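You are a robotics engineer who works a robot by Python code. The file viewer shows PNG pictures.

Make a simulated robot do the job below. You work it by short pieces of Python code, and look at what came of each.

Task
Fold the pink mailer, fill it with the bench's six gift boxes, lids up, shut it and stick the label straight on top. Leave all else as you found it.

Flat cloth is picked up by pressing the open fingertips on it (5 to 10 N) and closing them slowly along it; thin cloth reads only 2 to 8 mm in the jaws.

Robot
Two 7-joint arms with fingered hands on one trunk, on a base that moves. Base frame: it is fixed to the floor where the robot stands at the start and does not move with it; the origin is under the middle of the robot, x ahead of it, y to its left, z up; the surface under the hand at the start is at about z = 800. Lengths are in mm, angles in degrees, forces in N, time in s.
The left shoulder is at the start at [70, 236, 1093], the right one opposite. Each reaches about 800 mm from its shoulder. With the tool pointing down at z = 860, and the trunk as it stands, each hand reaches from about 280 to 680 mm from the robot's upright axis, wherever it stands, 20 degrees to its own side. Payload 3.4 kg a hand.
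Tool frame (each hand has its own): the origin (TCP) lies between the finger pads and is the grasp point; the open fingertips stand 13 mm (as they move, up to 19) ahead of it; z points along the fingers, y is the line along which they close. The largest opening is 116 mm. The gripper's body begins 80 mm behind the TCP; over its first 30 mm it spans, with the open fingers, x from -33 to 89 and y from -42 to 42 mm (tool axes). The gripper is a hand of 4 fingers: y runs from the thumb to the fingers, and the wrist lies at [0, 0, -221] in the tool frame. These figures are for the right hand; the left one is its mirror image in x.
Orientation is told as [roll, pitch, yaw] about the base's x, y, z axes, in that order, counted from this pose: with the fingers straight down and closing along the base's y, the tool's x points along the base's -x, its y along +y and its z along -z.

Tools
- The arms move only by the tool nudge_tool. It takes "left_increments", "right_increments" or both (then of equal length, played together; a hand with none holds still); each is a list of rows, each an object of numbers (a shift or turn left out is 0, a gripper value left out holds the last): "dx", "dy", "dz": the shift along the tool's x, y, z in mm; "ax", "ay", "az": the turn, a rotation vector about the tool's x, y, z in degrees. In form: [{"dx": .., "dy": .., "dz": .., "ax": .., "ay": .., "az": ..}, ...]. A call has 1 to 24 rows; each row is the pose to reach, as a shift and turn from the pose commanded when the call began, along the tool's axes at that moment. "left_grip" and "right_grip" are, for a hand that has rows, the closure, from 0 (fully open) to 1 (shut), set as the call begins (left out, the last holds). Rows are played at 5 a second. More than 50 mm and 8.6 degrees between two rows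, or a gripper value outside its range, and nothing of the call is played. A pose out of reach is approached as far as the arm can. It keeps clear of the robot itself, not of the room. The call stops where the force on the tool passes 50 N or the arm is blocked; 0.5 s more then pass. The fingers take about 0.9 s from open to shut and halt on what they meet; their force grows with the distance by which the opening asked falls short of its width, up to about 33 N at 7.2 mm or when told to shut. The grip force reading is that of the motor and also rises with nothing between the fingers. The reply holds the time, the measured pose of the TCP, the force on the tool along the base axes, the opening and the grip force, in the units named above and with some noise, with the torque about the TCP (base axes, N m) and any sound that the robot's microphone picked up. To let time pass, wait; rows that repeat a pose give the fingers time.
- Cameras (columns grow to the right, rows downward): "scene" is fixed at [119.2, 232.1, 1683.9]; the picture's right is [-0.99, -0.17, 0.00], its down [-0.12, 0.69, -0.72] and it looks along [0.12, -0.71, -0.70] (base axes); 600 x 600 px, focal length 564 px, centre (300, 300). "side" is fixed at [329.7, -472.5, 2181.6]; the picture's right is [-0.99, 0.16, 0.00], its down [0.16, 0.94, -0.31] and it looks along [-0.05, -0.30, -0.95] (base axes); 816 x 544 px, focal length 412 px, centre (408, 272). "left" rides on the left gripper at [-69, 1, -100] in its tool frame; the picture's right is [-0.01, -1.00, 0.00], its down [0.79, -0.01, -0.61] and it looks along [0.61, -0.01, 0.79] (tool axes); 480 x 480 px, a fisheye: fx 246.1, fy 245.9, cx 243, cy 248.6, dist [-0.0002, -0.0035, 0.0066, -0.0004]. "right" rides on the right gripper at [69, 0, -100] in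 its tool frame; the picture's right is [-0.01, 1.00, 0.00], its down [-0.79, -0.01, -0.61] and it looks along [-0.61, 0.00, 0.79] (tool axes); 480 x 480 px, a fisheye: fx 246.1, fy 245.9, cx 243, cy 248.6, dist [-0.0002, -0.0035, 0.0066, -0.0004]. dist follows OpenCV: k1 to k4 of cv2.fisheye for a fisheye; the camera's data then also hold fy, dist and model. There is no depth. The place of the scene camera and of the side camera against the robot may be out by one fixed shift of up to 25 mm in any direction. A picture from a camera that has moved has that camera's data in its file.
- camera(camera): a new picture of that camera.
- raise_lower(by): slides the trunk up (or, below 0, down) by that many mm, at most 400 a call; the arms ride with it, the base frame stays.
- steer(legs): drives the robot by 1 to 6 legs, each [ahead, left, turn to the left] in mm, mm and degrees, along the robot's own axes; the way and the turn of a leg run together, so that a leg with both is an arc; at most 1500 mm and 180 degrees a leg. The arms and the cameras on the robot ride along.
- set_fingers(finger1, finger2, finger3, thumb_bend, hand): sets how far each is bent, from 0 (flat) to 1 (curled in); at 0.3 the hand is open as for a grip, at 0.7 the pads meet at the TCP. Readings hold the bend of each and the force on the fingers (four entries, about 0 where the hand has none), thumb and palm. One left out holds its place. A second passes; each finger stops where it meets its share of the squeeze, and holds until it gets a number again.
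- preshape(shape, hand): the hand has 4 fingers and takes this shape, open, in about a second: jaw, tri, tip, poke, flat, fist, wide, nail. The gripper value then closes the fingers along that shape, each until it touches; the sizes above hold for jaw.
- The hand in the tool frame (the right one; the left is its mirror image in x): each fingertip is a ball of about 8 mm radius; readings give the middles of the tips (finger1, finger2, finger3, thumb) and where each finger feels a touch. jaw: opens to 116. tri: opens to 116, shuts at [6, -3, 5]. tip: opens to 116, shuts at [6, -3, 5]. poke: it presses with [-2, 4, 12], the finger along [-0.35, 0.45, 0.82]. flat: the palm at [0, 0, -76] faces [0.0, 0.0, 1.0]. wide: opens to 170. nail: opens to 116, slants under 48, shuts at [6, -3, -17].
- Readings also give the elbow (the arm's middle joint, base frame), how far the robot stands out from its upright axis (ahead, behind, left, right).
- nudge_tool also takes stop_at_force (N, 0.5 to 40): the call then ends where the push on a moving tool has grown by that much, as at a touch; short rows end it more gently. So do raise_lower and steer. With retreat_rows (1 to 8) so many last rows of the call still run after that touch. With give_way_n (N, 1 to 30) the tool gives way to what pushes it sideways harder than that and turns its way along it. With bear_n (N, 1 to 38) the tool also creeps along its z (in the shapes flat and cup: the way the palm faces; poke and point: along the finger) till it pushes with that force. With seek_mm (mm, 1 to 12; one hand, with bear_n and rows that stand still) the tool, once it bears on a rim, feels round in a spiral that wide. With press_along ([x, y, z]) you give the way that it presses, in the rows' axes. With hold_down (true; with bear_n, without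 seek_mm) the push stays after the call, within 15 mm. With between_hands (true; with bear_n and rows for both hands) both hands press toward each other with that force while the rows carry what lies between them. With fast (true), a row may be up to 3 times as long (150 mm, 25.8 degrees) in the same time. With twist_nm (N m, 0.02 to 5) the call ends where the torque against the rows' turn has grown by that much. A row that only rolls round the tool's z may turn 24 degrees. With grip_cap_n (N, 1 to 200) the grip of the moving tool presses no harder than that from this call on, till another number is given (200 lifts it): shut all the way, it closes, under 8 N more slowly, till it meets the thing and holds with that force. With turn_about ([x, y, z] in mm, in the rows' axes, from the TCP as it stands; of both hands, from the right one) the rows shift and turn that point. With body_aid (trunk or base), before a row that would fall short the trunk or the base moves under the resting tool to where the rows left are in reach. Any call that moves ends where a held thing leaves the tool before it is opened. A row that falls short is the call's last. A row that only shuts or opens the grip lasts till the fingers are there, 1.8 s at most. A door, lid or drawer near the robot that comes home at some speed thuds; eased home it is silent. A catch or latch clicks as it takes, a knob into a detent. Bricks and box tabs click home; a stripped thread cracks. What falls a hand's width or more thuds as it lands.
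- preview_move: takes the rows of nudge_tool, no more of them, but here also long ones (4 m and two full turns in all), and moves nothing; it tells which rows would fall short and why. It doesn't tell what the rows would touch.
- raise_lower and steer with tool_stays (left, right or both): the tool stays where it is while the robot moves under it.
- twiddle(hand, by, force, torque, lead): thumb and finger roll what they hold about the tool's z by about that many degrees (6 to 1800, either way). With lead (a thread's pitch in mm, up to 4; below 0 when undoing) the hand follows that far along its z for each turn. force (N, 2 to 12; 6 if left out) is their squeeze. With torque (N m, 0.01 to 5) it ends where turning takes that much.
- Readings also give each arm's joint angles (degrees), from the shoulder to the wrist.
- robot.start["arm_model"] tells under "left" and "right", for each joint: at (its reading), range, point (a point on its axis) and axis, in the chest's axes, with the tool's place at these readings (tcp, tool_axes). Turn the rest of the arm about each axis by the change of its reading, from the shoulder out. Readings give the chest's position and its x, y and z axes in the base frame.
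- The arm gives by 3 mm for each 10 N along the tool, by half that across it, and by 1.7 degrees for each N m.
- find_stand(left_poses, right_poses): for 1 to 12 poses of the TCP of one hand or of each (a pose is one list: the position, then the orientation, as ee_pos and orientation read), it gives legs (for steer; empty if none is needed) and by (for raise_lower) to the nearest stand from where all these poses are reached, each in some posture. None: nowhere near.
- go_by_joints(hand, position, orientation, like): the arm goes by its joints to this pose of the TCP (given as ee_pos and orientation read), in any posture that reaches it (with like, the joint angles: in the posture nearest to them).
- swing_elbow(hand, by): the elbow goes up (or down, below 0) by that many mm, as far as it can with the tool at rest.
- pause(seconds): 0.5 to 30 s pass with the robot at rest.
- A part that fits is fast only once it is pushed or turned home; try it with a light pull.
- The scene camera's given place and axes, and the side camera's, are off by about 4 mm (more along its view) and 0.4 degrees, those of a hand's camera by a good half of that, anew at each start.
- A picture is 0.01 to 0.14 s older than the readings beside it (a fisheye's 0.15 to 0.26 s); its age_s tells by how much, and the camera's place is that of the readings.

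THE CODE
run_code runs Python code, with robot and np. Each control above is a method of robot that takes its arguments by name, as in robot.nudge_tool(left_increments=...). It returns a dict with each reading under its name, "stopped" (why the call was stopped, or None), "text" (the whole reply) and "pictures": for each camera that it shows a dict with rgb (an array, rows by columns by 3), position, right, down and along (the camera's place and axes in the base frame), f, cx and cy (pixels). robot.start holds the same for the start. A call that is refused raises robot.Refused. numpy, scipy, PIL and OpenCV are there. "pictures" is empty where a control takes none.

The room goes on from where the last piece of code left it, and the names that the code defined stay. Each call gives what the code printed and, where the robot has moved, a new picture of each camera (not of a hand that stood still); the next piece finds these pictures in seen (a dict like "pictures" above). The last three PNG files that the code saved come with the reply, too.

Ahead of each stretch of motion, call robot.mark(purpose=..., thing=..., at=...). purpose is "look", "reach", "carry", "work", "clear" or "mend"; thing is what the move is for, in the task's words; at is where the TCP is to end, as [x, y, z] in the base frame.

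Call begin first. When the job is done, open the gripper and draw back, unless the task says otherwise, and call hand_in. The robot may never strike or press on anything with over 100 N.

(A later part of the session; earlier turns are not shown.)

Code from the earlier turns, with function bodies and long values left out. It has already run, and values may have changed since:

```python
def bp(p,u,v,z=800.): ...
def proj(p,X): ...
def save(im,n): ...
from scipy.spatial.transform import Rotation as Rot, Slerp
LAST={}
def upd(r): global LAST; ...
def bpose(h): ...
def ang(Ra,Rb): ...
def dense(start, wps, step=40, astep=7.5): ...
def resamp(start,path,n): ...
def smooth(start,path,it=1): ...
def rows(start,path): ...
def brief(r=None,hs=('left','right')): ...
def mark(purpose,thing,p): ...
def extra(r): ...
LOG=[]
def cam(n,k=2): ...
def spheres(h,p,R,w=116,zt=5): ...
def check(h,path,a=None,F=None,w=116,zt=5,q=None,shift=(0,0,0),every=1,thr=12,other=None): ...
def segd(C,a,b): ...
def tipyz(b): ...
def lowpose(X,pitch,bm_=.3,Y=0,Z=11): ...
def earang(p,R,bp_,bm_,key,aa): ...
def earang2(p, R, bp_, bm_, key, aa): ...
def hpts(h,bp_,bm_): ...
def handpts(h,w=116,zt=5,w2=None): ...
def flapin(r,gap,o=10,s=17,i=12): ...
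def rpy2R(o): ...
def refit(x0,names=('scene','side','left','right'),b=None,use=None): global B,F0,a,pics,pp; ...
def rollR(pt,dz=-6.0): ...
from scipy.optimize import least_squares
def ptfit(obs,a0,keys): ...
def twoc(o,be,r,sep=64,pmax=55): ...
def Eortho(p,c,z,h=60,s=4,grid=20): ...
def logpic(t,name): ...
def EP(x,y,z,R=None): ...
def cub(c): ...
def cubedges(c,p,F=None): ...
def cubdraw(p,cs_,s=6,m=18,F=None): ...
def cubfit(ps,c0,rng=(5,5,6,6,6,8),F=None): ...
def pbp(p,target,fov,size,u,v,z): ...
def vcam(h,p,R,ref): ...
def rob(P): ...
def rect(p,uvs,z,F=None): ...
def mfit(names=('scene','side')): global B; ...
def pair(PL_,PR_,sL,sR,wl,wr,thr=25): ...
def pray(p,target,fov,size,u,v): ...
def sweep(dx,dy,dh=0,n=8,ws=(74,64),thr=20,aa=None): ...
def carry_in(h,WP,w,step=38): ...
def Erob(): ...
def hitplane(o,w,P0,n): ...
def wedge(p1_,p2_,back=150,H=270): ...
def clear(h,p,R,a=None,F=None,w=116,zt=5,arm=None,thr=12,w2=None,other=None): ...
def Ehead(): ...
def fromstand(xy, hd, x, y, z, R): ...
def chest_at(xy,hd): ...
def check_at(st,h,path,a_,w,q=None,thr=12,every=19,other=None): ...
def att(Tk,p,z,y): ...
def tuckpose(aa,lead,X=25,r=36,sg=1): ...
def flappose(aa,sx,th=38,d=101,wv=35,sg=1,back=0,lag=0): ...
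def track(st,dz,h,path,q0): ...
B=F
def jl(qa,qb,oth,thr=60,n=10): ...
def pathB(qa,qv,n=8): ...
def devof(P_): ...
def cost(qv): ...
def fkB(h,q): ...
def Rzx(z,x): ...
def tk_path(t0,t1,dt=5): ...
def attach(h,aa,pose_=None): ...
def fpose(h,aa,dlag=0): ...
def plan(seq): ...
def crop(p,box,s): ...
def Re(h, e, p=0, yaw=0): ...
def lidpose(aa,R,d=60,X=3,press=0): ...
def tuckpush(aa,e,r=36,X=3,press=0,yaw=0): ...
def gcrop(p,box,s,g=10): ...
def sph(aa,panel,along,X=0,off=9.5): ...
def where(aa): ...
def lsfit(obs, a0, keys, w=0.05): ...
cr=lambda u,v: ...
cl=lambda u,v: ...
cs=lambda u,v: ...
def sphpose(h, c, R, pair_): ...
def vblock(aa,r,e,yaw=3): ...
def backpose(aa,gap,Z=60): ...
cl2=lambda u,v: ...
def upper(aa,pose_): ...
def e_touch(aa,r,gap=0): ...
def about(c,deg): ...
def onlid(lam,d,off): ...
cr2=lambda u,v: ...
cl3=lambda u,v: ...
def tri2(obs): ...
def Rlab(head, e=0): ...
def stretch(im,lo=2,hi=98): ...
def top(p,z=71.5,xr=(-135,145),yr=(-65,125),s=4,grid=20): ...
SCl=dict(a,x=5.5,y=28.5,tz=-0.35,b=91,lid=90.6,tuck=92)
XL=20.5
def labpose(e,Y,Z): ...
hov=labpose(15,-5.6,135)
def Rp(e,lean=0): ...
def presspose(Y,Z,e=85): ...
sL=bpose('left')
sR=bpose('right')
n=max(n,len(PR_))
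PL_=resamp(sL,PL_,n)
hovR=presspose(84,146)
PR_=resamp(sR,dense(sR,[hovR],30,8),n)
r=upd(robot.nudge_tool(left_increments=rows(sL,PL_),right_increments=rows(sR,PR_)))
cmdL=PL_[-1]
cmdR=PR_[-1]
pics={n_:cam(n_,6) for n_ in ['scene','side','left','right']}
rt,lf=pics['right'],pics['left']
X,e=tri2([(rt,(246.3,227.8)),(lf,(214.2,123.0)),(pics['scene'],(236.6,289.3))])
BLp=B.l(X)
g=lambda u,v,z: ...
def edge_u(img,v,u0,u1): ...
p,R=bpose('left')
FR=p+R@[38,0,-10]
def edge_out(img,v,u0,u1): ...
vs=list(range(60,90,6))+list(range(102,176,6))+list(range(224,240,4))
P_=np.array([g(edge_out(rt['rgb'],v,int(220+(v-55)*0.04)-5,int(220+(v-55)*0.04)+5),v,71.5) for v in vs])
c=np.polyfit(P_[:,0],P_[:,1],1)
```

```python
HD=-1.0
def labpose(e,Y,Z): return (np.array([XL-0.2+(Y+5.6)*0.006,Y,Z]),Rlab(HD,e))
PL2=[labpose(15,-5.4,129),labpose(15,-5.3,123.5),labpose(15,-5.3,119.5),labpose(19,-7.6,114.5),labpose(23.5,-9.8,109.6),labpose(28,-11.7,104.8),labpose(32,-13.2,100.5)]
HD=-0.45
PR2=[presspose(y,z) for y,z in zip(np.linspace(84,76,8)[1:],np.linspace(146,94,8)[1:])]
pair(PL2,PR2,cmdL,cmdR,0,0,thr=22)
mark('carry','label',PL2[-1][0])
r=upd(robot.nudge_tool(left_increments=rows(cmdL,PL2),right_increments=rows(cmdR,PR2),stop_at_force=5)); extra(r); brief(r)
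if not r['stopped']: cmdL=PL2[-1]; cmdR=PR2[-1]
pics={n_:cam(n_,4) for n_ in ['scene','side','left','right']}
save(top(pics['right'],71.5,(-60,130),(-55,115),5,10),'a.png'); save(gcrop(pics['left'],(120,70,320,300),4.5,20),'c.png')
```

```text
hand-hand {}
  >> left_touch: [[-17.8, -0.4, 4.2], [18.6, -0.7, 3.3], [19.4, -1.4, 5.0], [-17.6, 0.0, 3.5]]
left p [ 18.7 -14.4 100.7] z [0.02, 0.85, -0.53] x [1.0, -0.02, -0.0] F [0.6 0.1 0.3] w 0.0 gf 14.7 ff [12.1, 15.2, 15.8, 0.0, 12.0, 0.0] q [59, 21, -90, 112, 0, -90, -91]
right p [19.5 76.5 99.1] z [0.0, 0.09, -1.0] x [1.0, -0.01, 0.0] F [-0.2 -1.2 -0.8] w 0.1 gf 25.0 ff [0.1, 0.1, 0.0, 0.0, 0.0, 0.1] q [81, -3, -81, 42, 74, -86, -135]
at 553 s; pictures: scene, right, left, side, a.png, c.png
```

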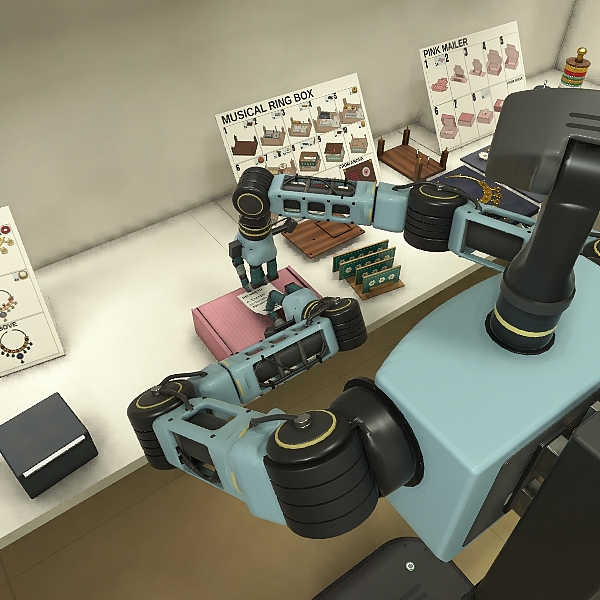

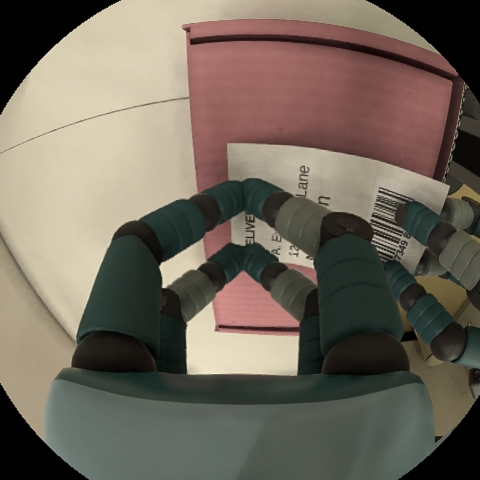

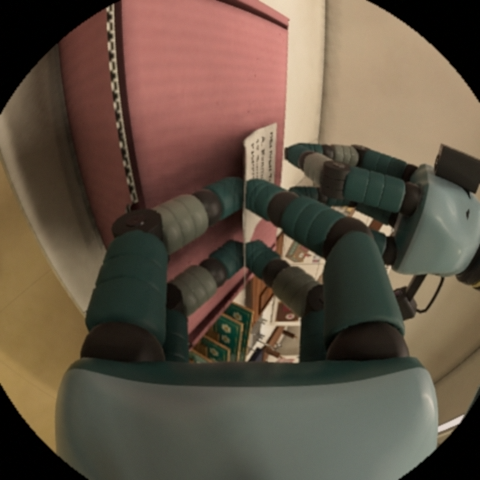

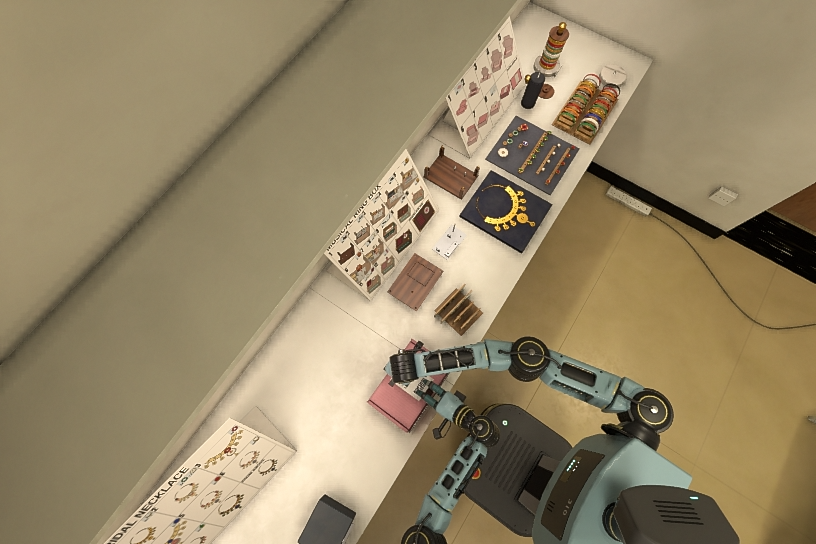

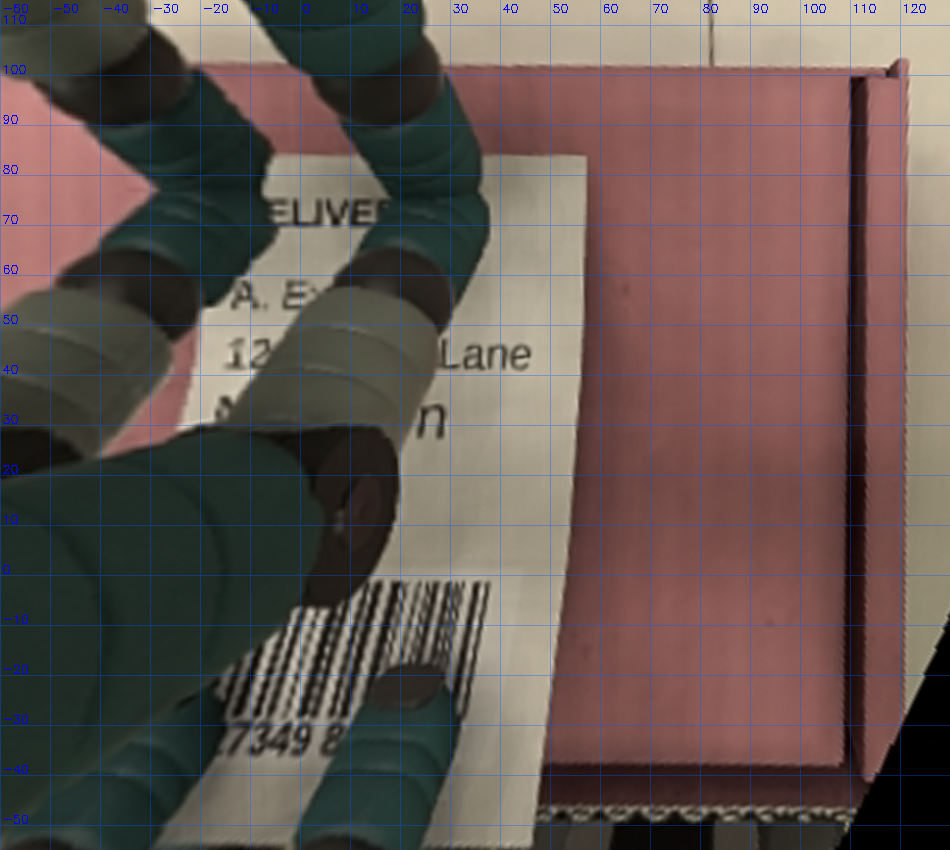

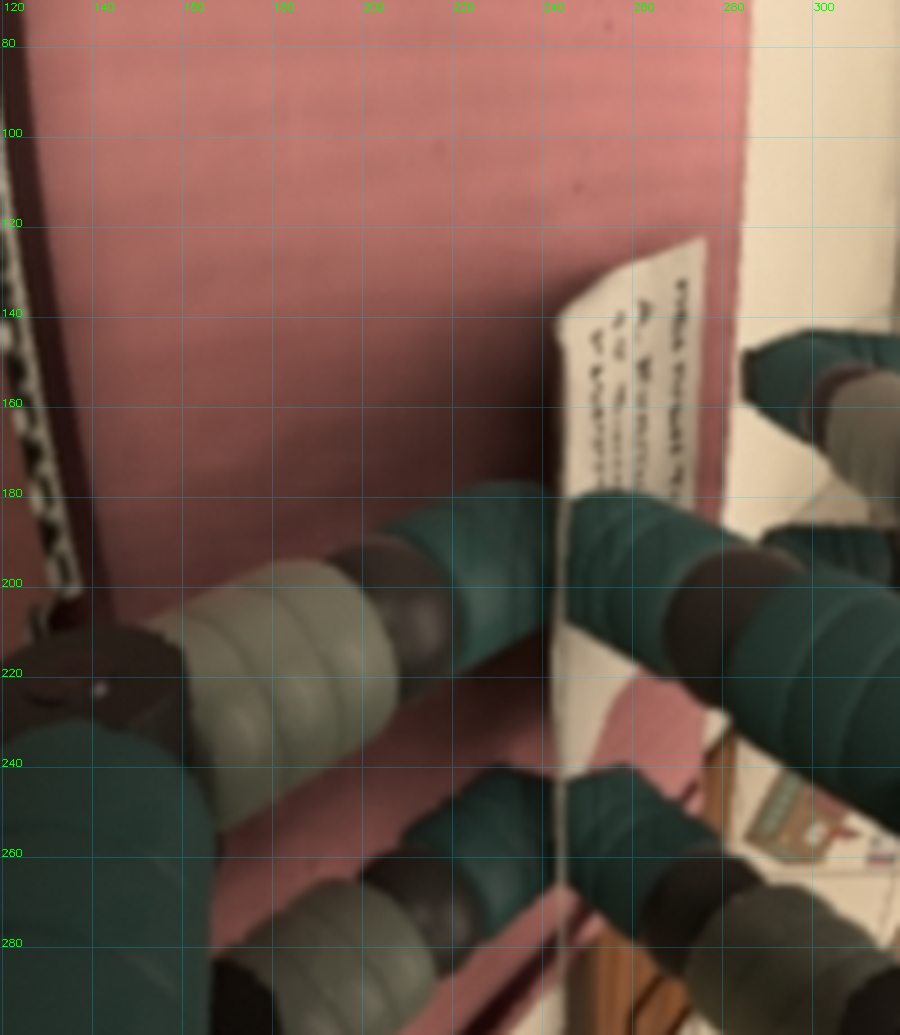

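```python
PR2=[presspose(y,z) for y,z in ((75.6,88),(75.2,83),(75,80),(75,78),(75,76.5),(75,75.5),(75,75.5))]
mark('work','label: press its far end on',PR2[-1][0])
r=upd(robot.nudge_tool(right_increments=rows(cmdR,PR2),stop_at_force=22)); extra(r); brief(r); print(LAST['right_torque'])
if not r['stopped']: cmdR=PR2[-1]
pics={n_:cam(n_,3) for n_ in ['left','right']}
save(top(pics['right'],71.5,(-60,130),(-55,115),5,10),'a.png')
```

```text
>> left_touch: [[-18.4, -0.3, 3.5], [18.0, 0.1, 3.7], [18.2, -0.5, 5.3], [-18.0, 0.0, 3.8]]
left p [ 18.5 -14.4 100.7] z [0.02, 0.85, -0.53] x [1.0, -0.02, -0.0] F [ 0.9  0.3 -1.4] w 0.0 gf 15.4 ff [10.3, 16.1, 15.0, 0.1, 11.6, 0.0] q [59, 21, -90, 111, 0, -90, -91]
right p [19.7 75.9 83.8] z [0.0, 0.09, -1.0] x [1.0, -0.01, 0.0] F [ 0.1  0.9 10.5] w 0.1 gf 25.2 ff [0.1, 0.1, 0.0, 0.0, 0.0, 0.0] q [80, -4, -82, 41, 73, -84, -136]
[-0.09, 0.13, -0.03]
at 555 s; pictures: scene, right, side, a.png
```

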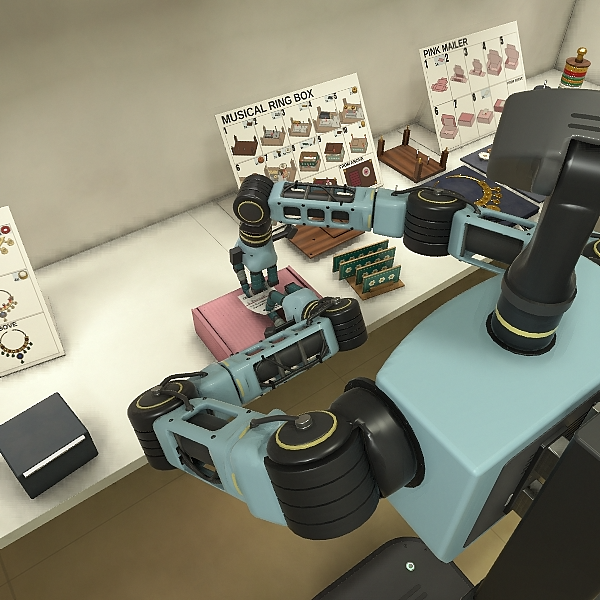

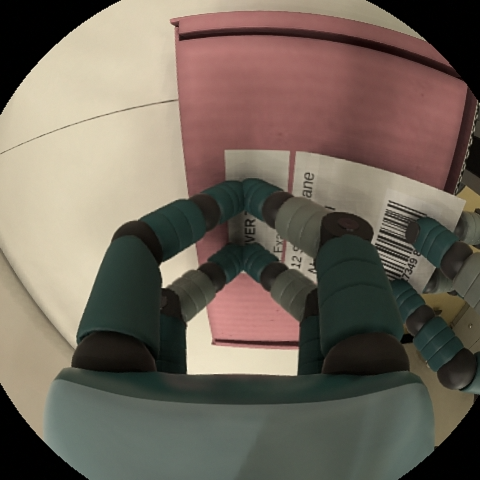

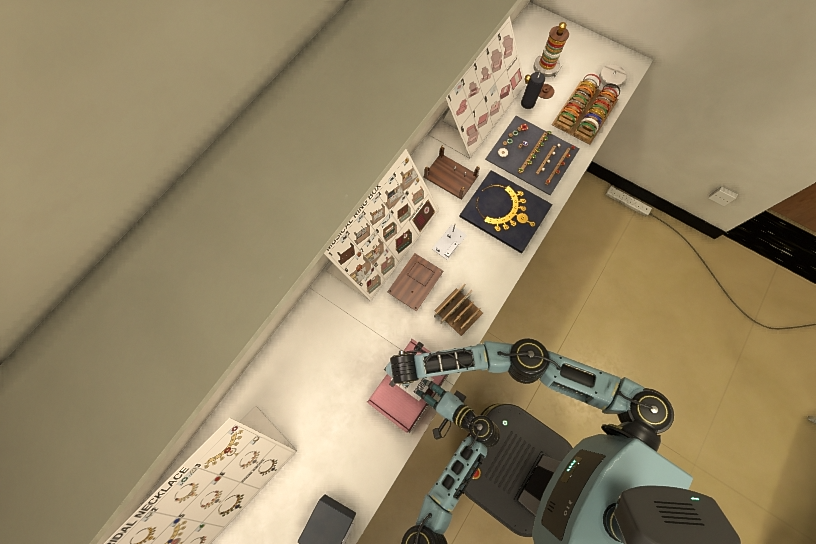

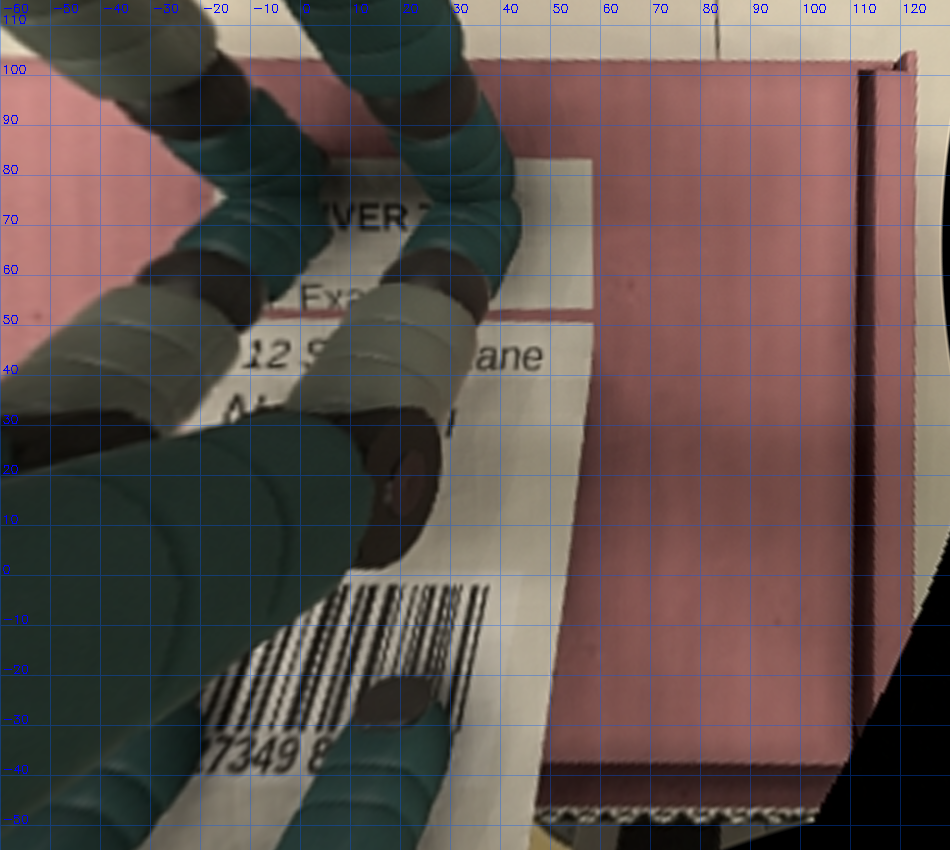

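```python
sL=bpose('left'); z=sL[1][:,2]
stopL=(np.array([40,-63.5,49.]),Rlab(-0.5,8))
W=[(sL[0]-z*12+[0,0,1.5],sL[1],7),(sL[0]-z*32+[0,-2,0],sL[1],11),(np.array([24,-68,108.]),Rlab(-0.5,28),18),(np.array([34,-80,78.]),Rlab(-0.5,17),18),(np.array([40,-73,52.]),Rlab(-0.5,9),18),stopL+(6,)]
PL_=smooth(sL,dense(sL,W,18,7.5),1); print(len(PL_))
check('left',PL_,SCl,w=11,thr=8,every=4,other=spheres('right',*bpose('right'),0))
pair([stopL],[presspose(-25,75)],stopL,presspose(-25,75),11,0,thr=40)
pv=robot.preview_move(left_increments=rows(sL,PL_))['text']; print(pv[:100])
```

```text
12
0 [ 18. -20. 105.] [59, 21, -90, 112, 0, -91, -91]  {}
4 [ 21. -56. 113.] [57, 20, -92, 118, -4, -98, -89]  {}
8 [ 37. -76.  65.] [52, 13, -108, 106, -28, -100, -76]  {}
9 [ 39. -73.  55.] [51, 11, -111, 101, -32, -100, -73]  {'tip-f': 6}
10 [ 40. -68.  50.] [51, 11, -111, 99, -33, -99, -72]  {'tip-f': 2}
11 [ 40. -64.  49.] [51, 11, -111, 98, -33, -98, -71]  {'fing-f': 6, 'tip-f': -2, 'tip-lid': 4, 'tip-tuck': 4}
hand-hand {0: 16}
every row is in reach
left fingertips at the last pose, as now bent (base frame): [[241.0, -488.0, 8
at 555 s; pictures: scene, side
```

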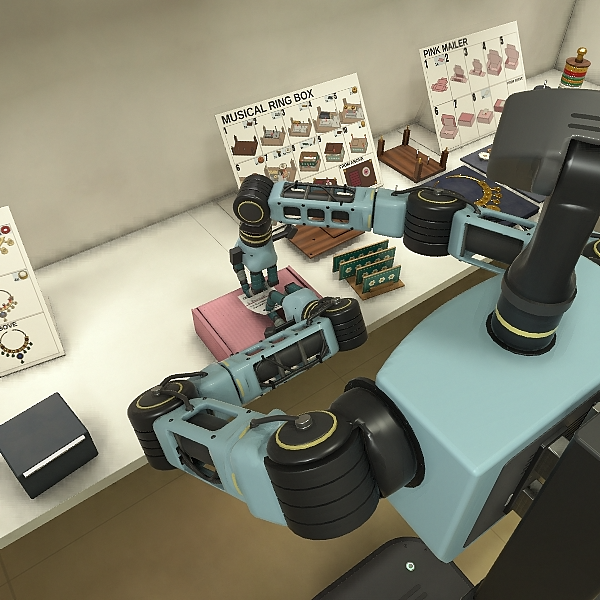

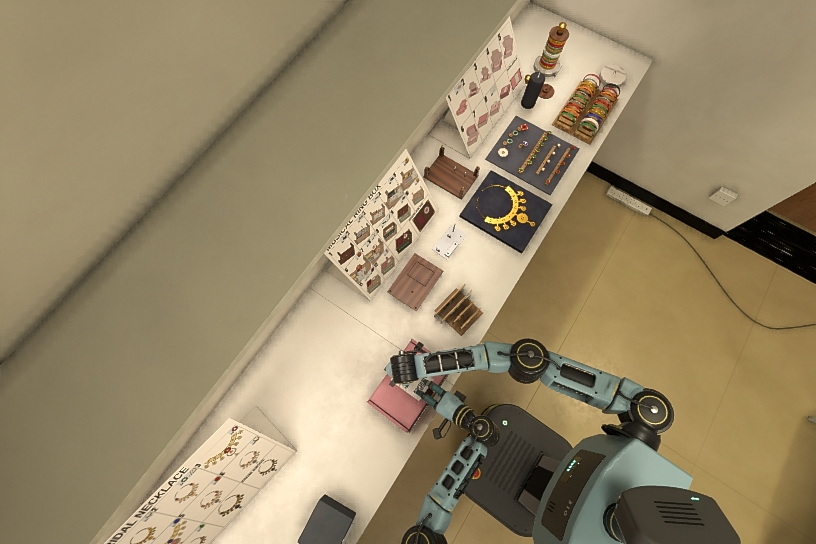

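```python
stopL=(np.array([40,-65.5,49.]),Rlab(-0.5,8)); W[-1]=stopL+(6,)
PL_=smooth(sL,dense(sL,W,18,7.5),1)
mark('clear','label',stopL[0])
r=upd(robot.nudge_tool(left_increments=rows(sL,[(sL[0]+[0,0,1],sL[1])]+PL_),left_grip=1-11/116)); extra(r); brief(r); cmdL=PL_[-1]
pics={n_:cam(n_,3) for n_ in ['scene','left','right']}
save(top(pics['right'],70.5,(-60,130),(-55,115),5,10),'a.png'); save(gcrop(pics['scene'],(185,250,345,385),6,50),'b.png')
```

```text
>> left_touch: [[-22.3, 17.8, 13.6], -, [18.4, -15.8, 10.1], [-19.2, -16.8, 11.4]]
left p [ 40.5 -67.6  53.1] z [0.0, 0.99, -0.12] x [1.0, -0.0, -0.0] F [-2.3 -5.9 15.5] w 16.4 gf 5.3 ff [0.2, 0.0, 5.9, 0.0, 10.4, 0.0] q [52, 10, -111, 99, -33, -100, -72]
right p [20.  74.2 84.7] z [0.0, 0.09, -1.0] x [1.0, -0.01, 0.0] F [1.8 0.9 6.3] w 0.1 gf 25.0 ff [0.0, 0.0, 0.0, 0.0, 0.0, 0.0] q [80, -4, -82, 40, 73, -84, -136]
at 558 s; pictures: scene, left, side, a.png, b.png
```

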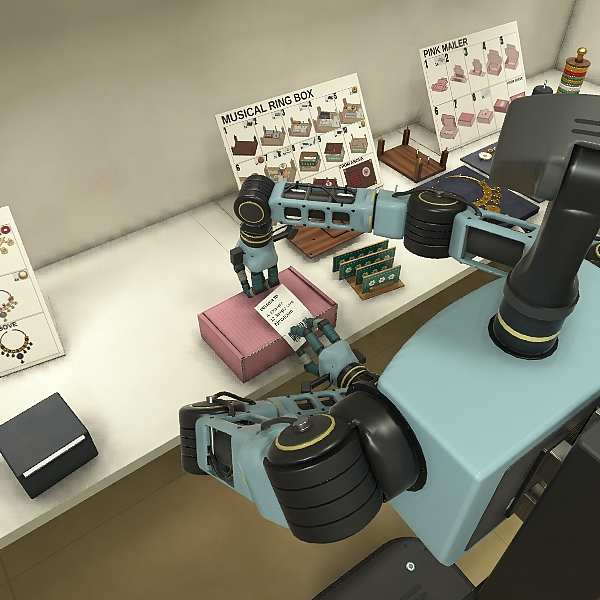

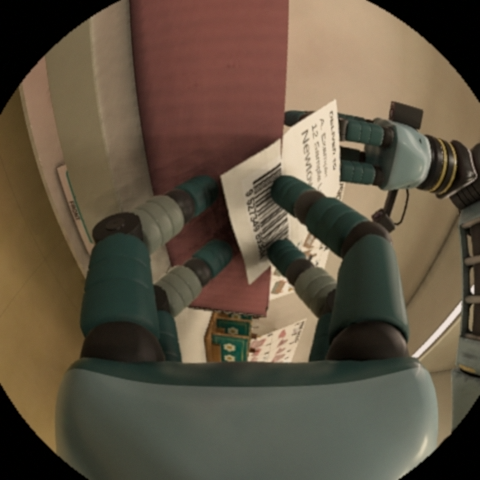

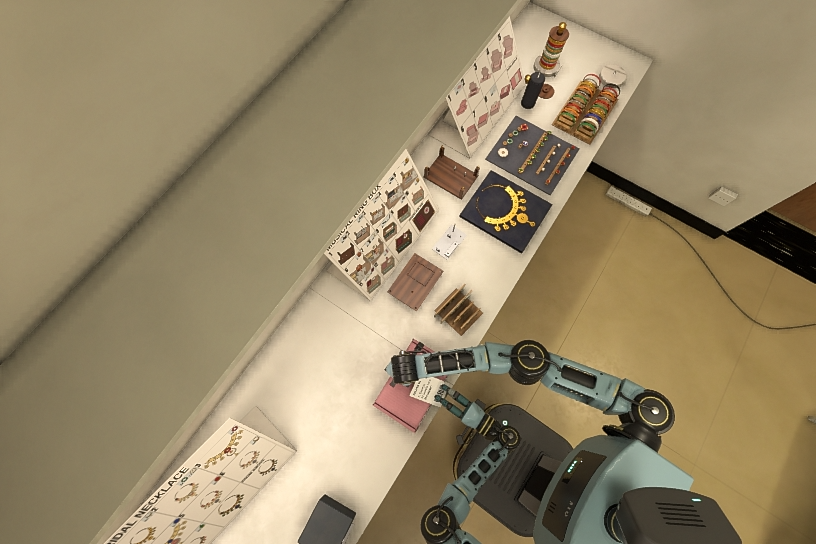

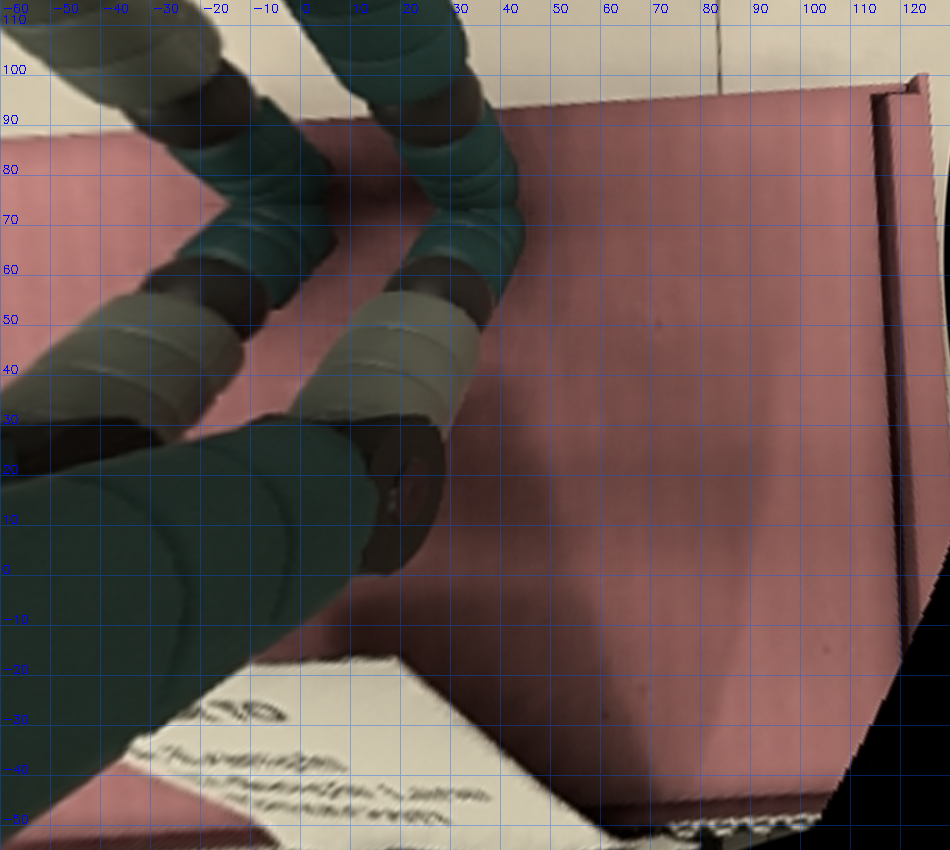

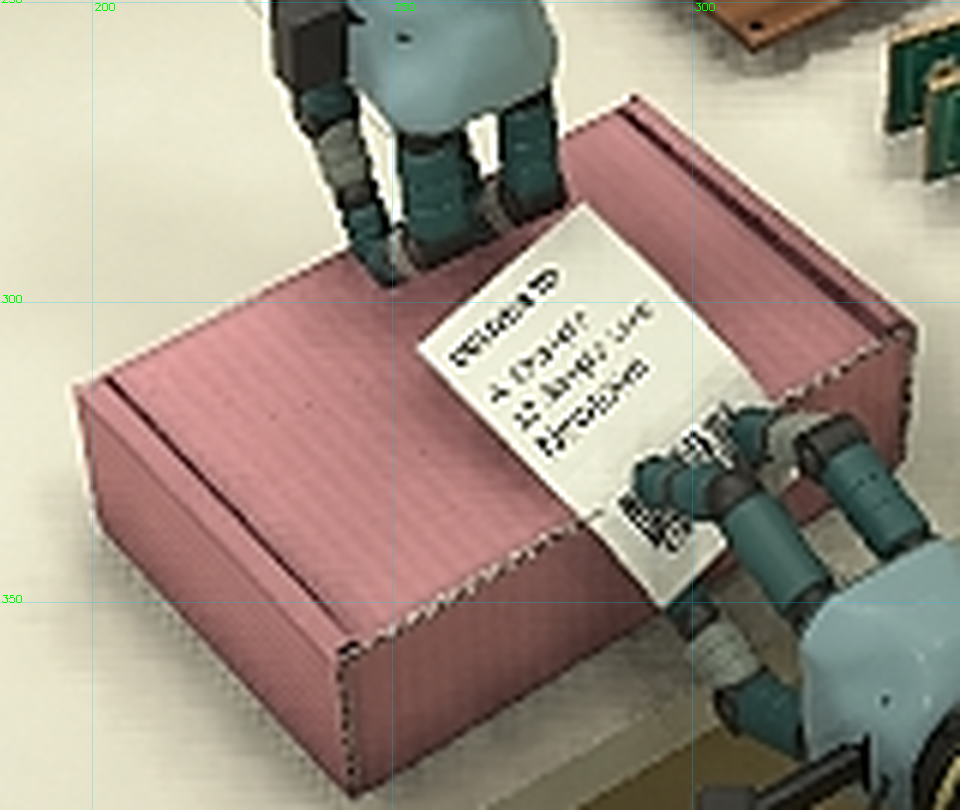

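```python
ps=cam('scene',4); pd=cam('side',4); pl=cam('left',2); pr=cam('right',2)
brief()
for k in LAST:
    if k.startswith('left'): print(k,LAST[k])
save(gcrop(ps,(200,230,380,410),5),'a.png')
save(crop(pl,(0,0,480,480),2),'b.png')
save(crop(pr,(0,0,480,480),2),'c.png')
```

```text
left p [ 40.5 -67.6  53.1] z [0.0, 0.99, -0.12] x [1.0, -0.0, -0.0] F [-2.3 -5.9 15.5] w 16.4 gf 5.3 ff [0.2, 0.0, 5.9, 0.0, 10.4, 0.0] q [52, 10, -111, 99, -33, -100, -72]
right p [20.  74.2 84.7] z [0.0, 0.09, -1.0] x [1.0, -0.01, 0.0] F [1.8 0.9 6.3] w 0.1 gf 25.0 ff [0.0, 0.0, 0.0, 0.0, 0.0, 0.0] q [80, -4, -82, 40, 73, -84, -136]
left_ee_pos [221.0, -495.3, 853.1]
left_orientation [-83.0, 0.0, 45.1]
left_force [-2.6, 5.8, 15.5]
left_torque [-0.19, -0.25, 0.09]
left_gripper_width 16.4
left_finger_force 5.3
left_shape jaw
left_bend [0.64, 0.68, 0.61, 0.63]
left_finger forces [0.2, 0.0, 5.9, 0.0, 10.4, 0.0]
left_fingertips [[-19.0, 16.9, 4.1], [19.0, 11.0, 3.7], [19.0, -19.8, 6.4], [-19.0, -19.6, 6.2]]
left_joint angles [51.5, 10.4, -111.2, 98.9, -33.4, -100.0, -71.5]
left_elbow [296.9, -170.5, 988.4]
left joints allow a turn about the tool's z of [140.0, -270.0]
left_mean force [0.27, -0.11, 0.22]
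left_still pressing with 22
left_touch [[-22.3, 17.8, 13.6], None, [18.4, -15.8, 10.1], [-19.2, -16.8, 11.4]]
at 558 s; pictures: a.png, b.png, c.png
```

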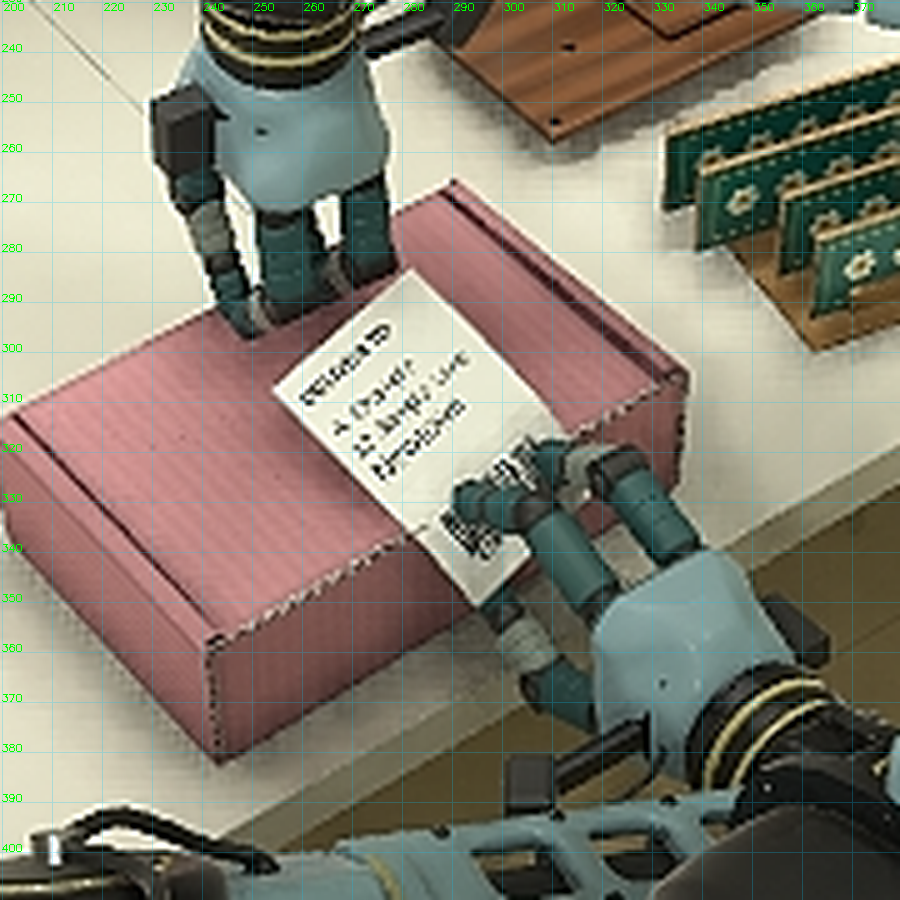

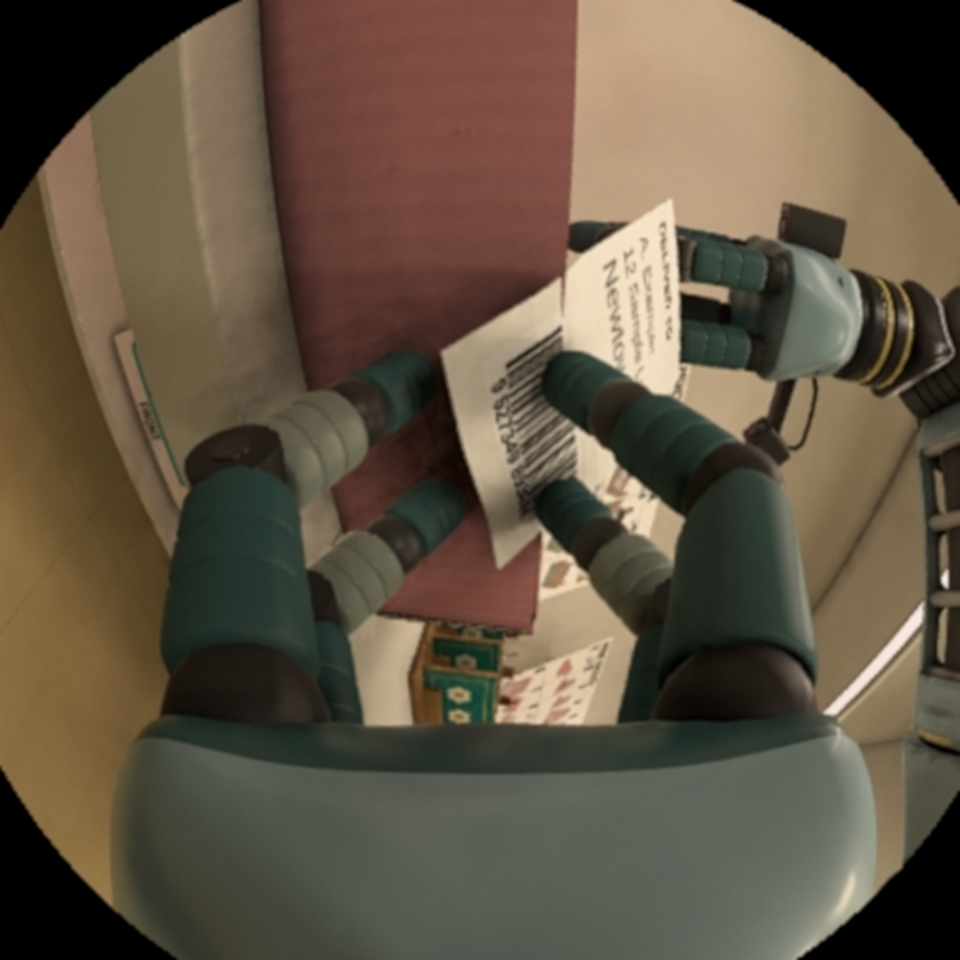

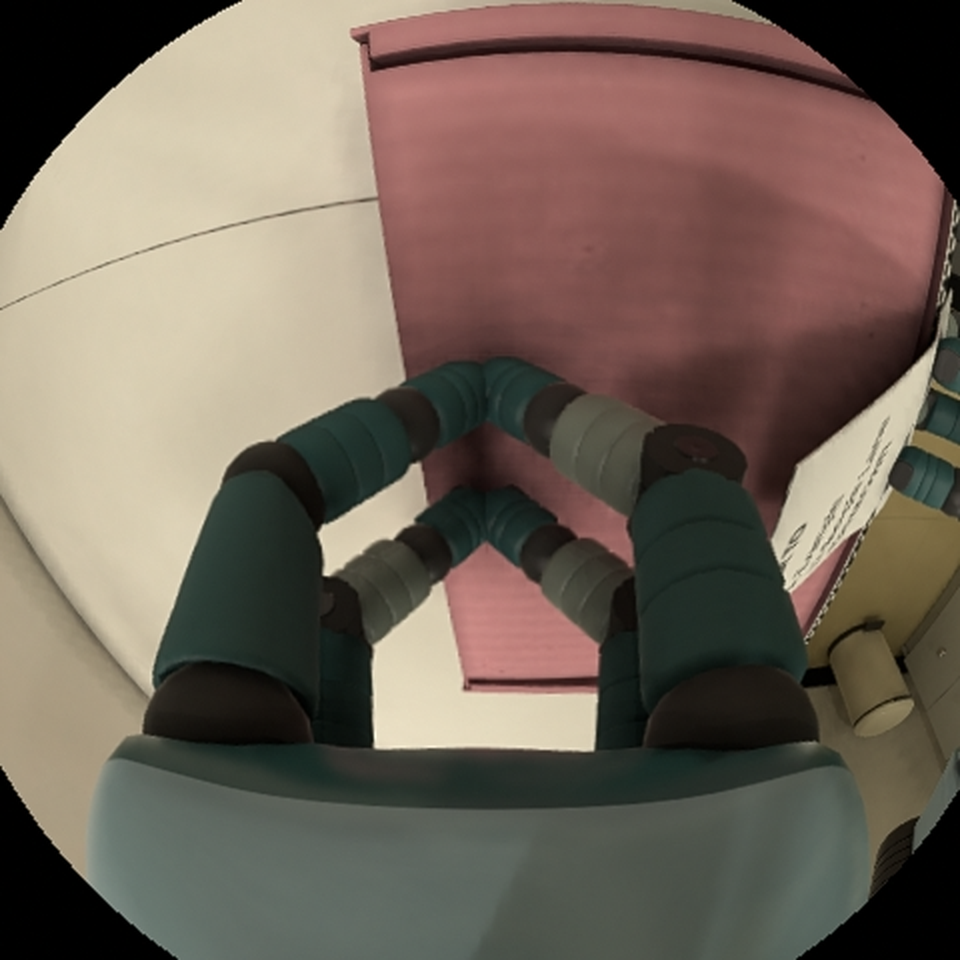

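```python
save(gcrop(pl,(200,85,360,300),5),'a.png')
c=proj(pd,B.w([30,-20,80])[None])[0]; print(c)
x,y=int(c[0]),int(c[1])
save(gcrop(pd,(x-55,y-55,x+55,y+55),9),'b.png')
save(gcrop(pr,(370,130,480,330),5),'c.png')
print([(round(t,1),p['name']) for t,p in LOG[-30:]])
```

```text
[427.3 386.5]
[(541.2, 'side'), (541.2, 'left'), (542.9, 'scene'), (542.9, 'side'), (542.9, 'left'), (546.3, 'scene'), (546.3, 'side'), (546.3, 'left'), (546.3, 'right'), (546.3, 'scene'), (546.3, 'side'), (546.3, 'left'), (546.3, 'right'), (550.2, 'scene'), (550.2, 'side'), (550.2, 'left'), (550.2, 'right'), (552.9, 'scene'), (552.9, 'side'), (552.9, 'left'), (552.9, 'right'), (554.5, 'left'), (554.5, 'right'), (558.4, 'scene'), (558.4, 'left'), (558.4, 'right'), (558.4, 'scene'), (558.4, 'side'), (558.4, 'left'), (558.4, 'right')]
at 558 s; pictures: a.png, b.png, c.png
```

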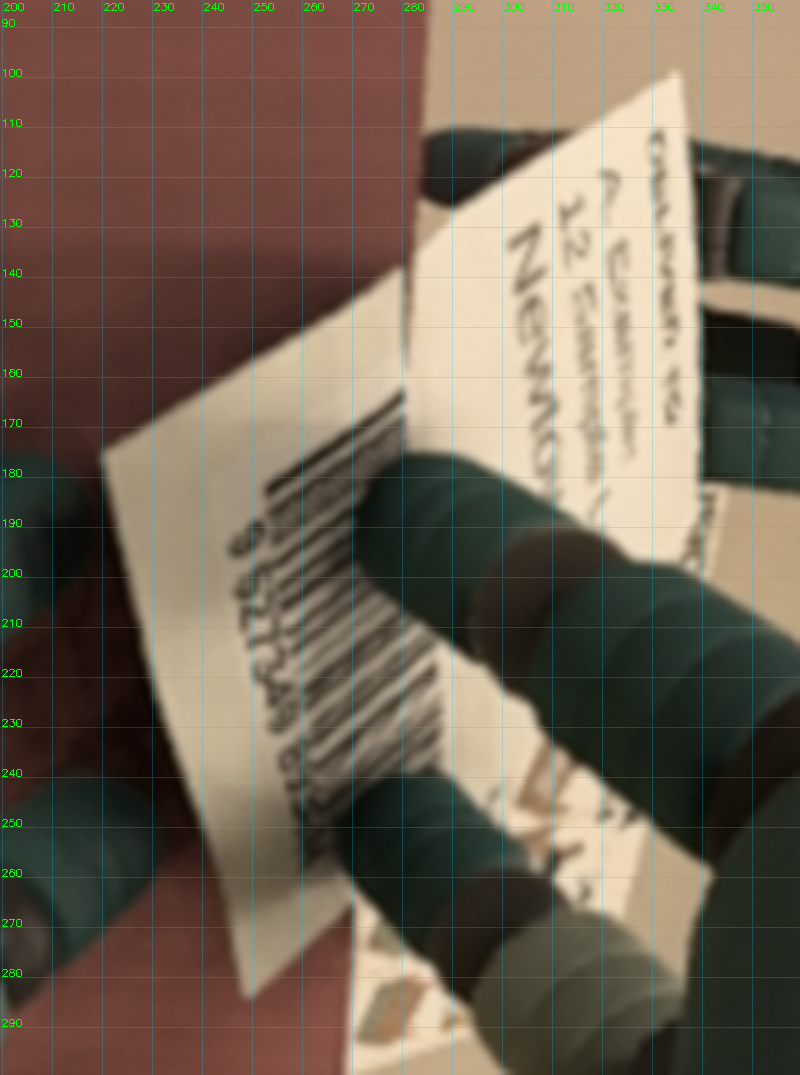

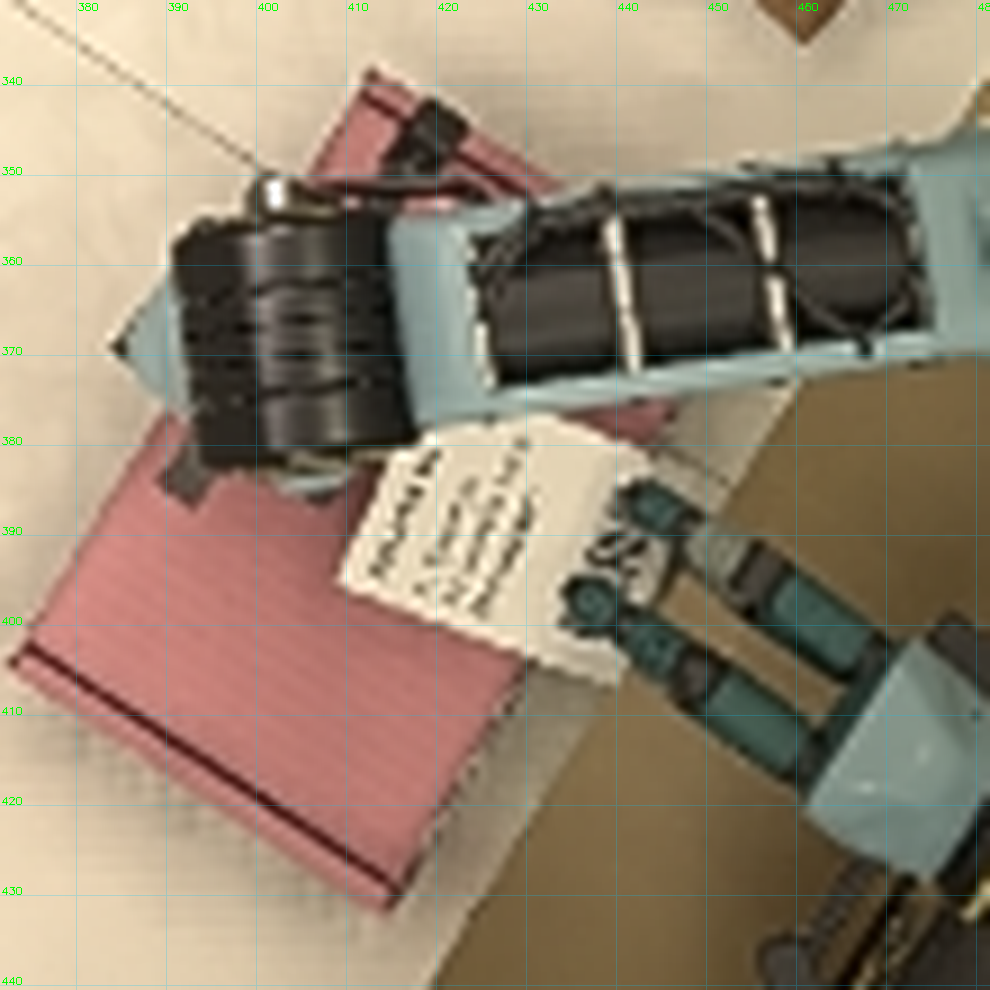

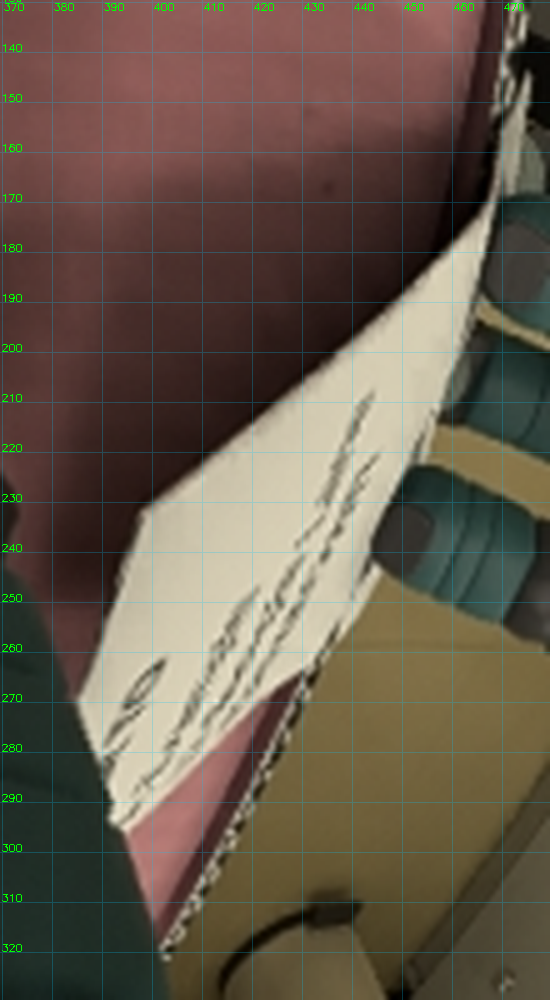

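```python
def T(obs):
    f=lambda X:np.concatenate([proj(p,np.array(X)[None])[0]-np.array(uv) for p,uv in obs])
    s=least_squares(f,B.w([20,-10,80])); return B.l(s.x),np.round(s.fun,1)
BLc,r_=T([(ps,(253.6,307.6)),(pl,(334.7,98.6)),(pd,(409.0,395.4)),(pr,(398,231.5))]); print('BL',BLc,r_)
FLc,r_=T([(ps,(295.2,350.6)),(pl,(220,174.8)),(pd,(440,406.6))]); print('FL',FLc,r_)
RM,r_=T([(ps,(282,337)),(pl,(280.5,137)),(pd,(429.5,403.5)),(pr,(467,170))]); print('rim',RM,r_)
u=BLc-FLc; print(np.linalg.norm(u), u/np.linalg.norm(u), 'rim off line',np.cross(RM-FLc,u/np.linalg.norm(u)), np.linalg.norm(RM-FLc))
# rigid plate fit
def plate(x):
    R=Rot.from_rotvec(x[3:6]).as_matrix(); W,L=77,114
    return {k:x[:3]+R@np.array([a*W/2,b*L/2,0]) for k,(a,b) in dict(BL=(-1,1),BR=(1,1),FL=(-1,-1),FR=(1,-1)).items()},R
OB=[('BL',ps,(253.6,307.6)),('BL',pl,(334.7,98.6)),('BL',pd,(409.0,395.4)),('BL',pr,(398,231.5)),('BR',ps,(281.6,283.0)),('FL',ps,(295.2,350.6)),('FL',pl,(220,174.8)),('FL',pd,(440,406.6)),('FR',pl,(248.8,284.3))]
def res(x):
    C,_=plate(x); return np.concatenate([proj(p,B.w(C[k])[None])[0]-np.array(uv) for k,p,uv in OB])
s=least_squares(res,[30,-20,80,0.5,0,0]); C,Rl=plate(s.x); print(C,np.round(Rl,2),np.round(s.fun,1))
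print(SCl)
im=top(ps,69.5,(-135,145),(-85,115),3); save(im,'a.png')
L0=[p for t,p in LOG if abs(t-554.5)<0.2]
save(np.hstack([crop(p,(0,0,480,480),2) for p in L0]),'b.png')
L1=[p for t,p in LOG if abs(t-552.9)<0.2]
save(crop(L1[0],(200,230,380,410),5),'c.png')
```

```text
BL [ -0.7 -10.9  85.3] [ 16.2   7.8 -30.1  31.9  10.   -2.1  -9.6  42.9]
FL [  4.8 -85.2  48.1] [-0.9  0.3  0.   0.2 -0.2  0.2]
rim [ 23.3 -45.6  63.7] [  8.4  -8.4 -14.7  46.    3.3  -9.8 -35.2  53.1]
83.29366098312067 [-0.1  0.9  0.4] rim off line [ 3.8 -9.3 19.2] 46.39491812284904
{'BL': array([-3.5, 11.2, 92.2]), 'BR': array([73.4, 14.5, 95.2]), 'FL': array([  2.8, -94.5,  49.8]), 'FR': array([ 79.7, -91.1,  52.9])} [[ 1.  -0.1 -0. ]
 [ 0.   0.9 -0.4]
 [ 0.   0.4  0.9]] [  8.6  -0.8 -23.4  24.    3.5  -5.8 -42.   54.8  12.2   6.1   1.    3.2  -0.9   4.5   2.    2.7 -14.8  33.3]
{'f': np.float64(85.5610790743168), 'fl': 90, 'fr': 90, 'b': 91, 'lid': 90.6, 'bl': 90, 'br': 90, 'or': 90, 'sr': 90, 'ir': 90, 'ol': 90, 'sl': 90, 'il': 90, 'y': 28.5, 'tuck': 92, 'dl': 88, 'dr': 88, 'tz': -0.35, 'x': 5.5}
at 558 s; pictures: a.png, b.png, c.png
```

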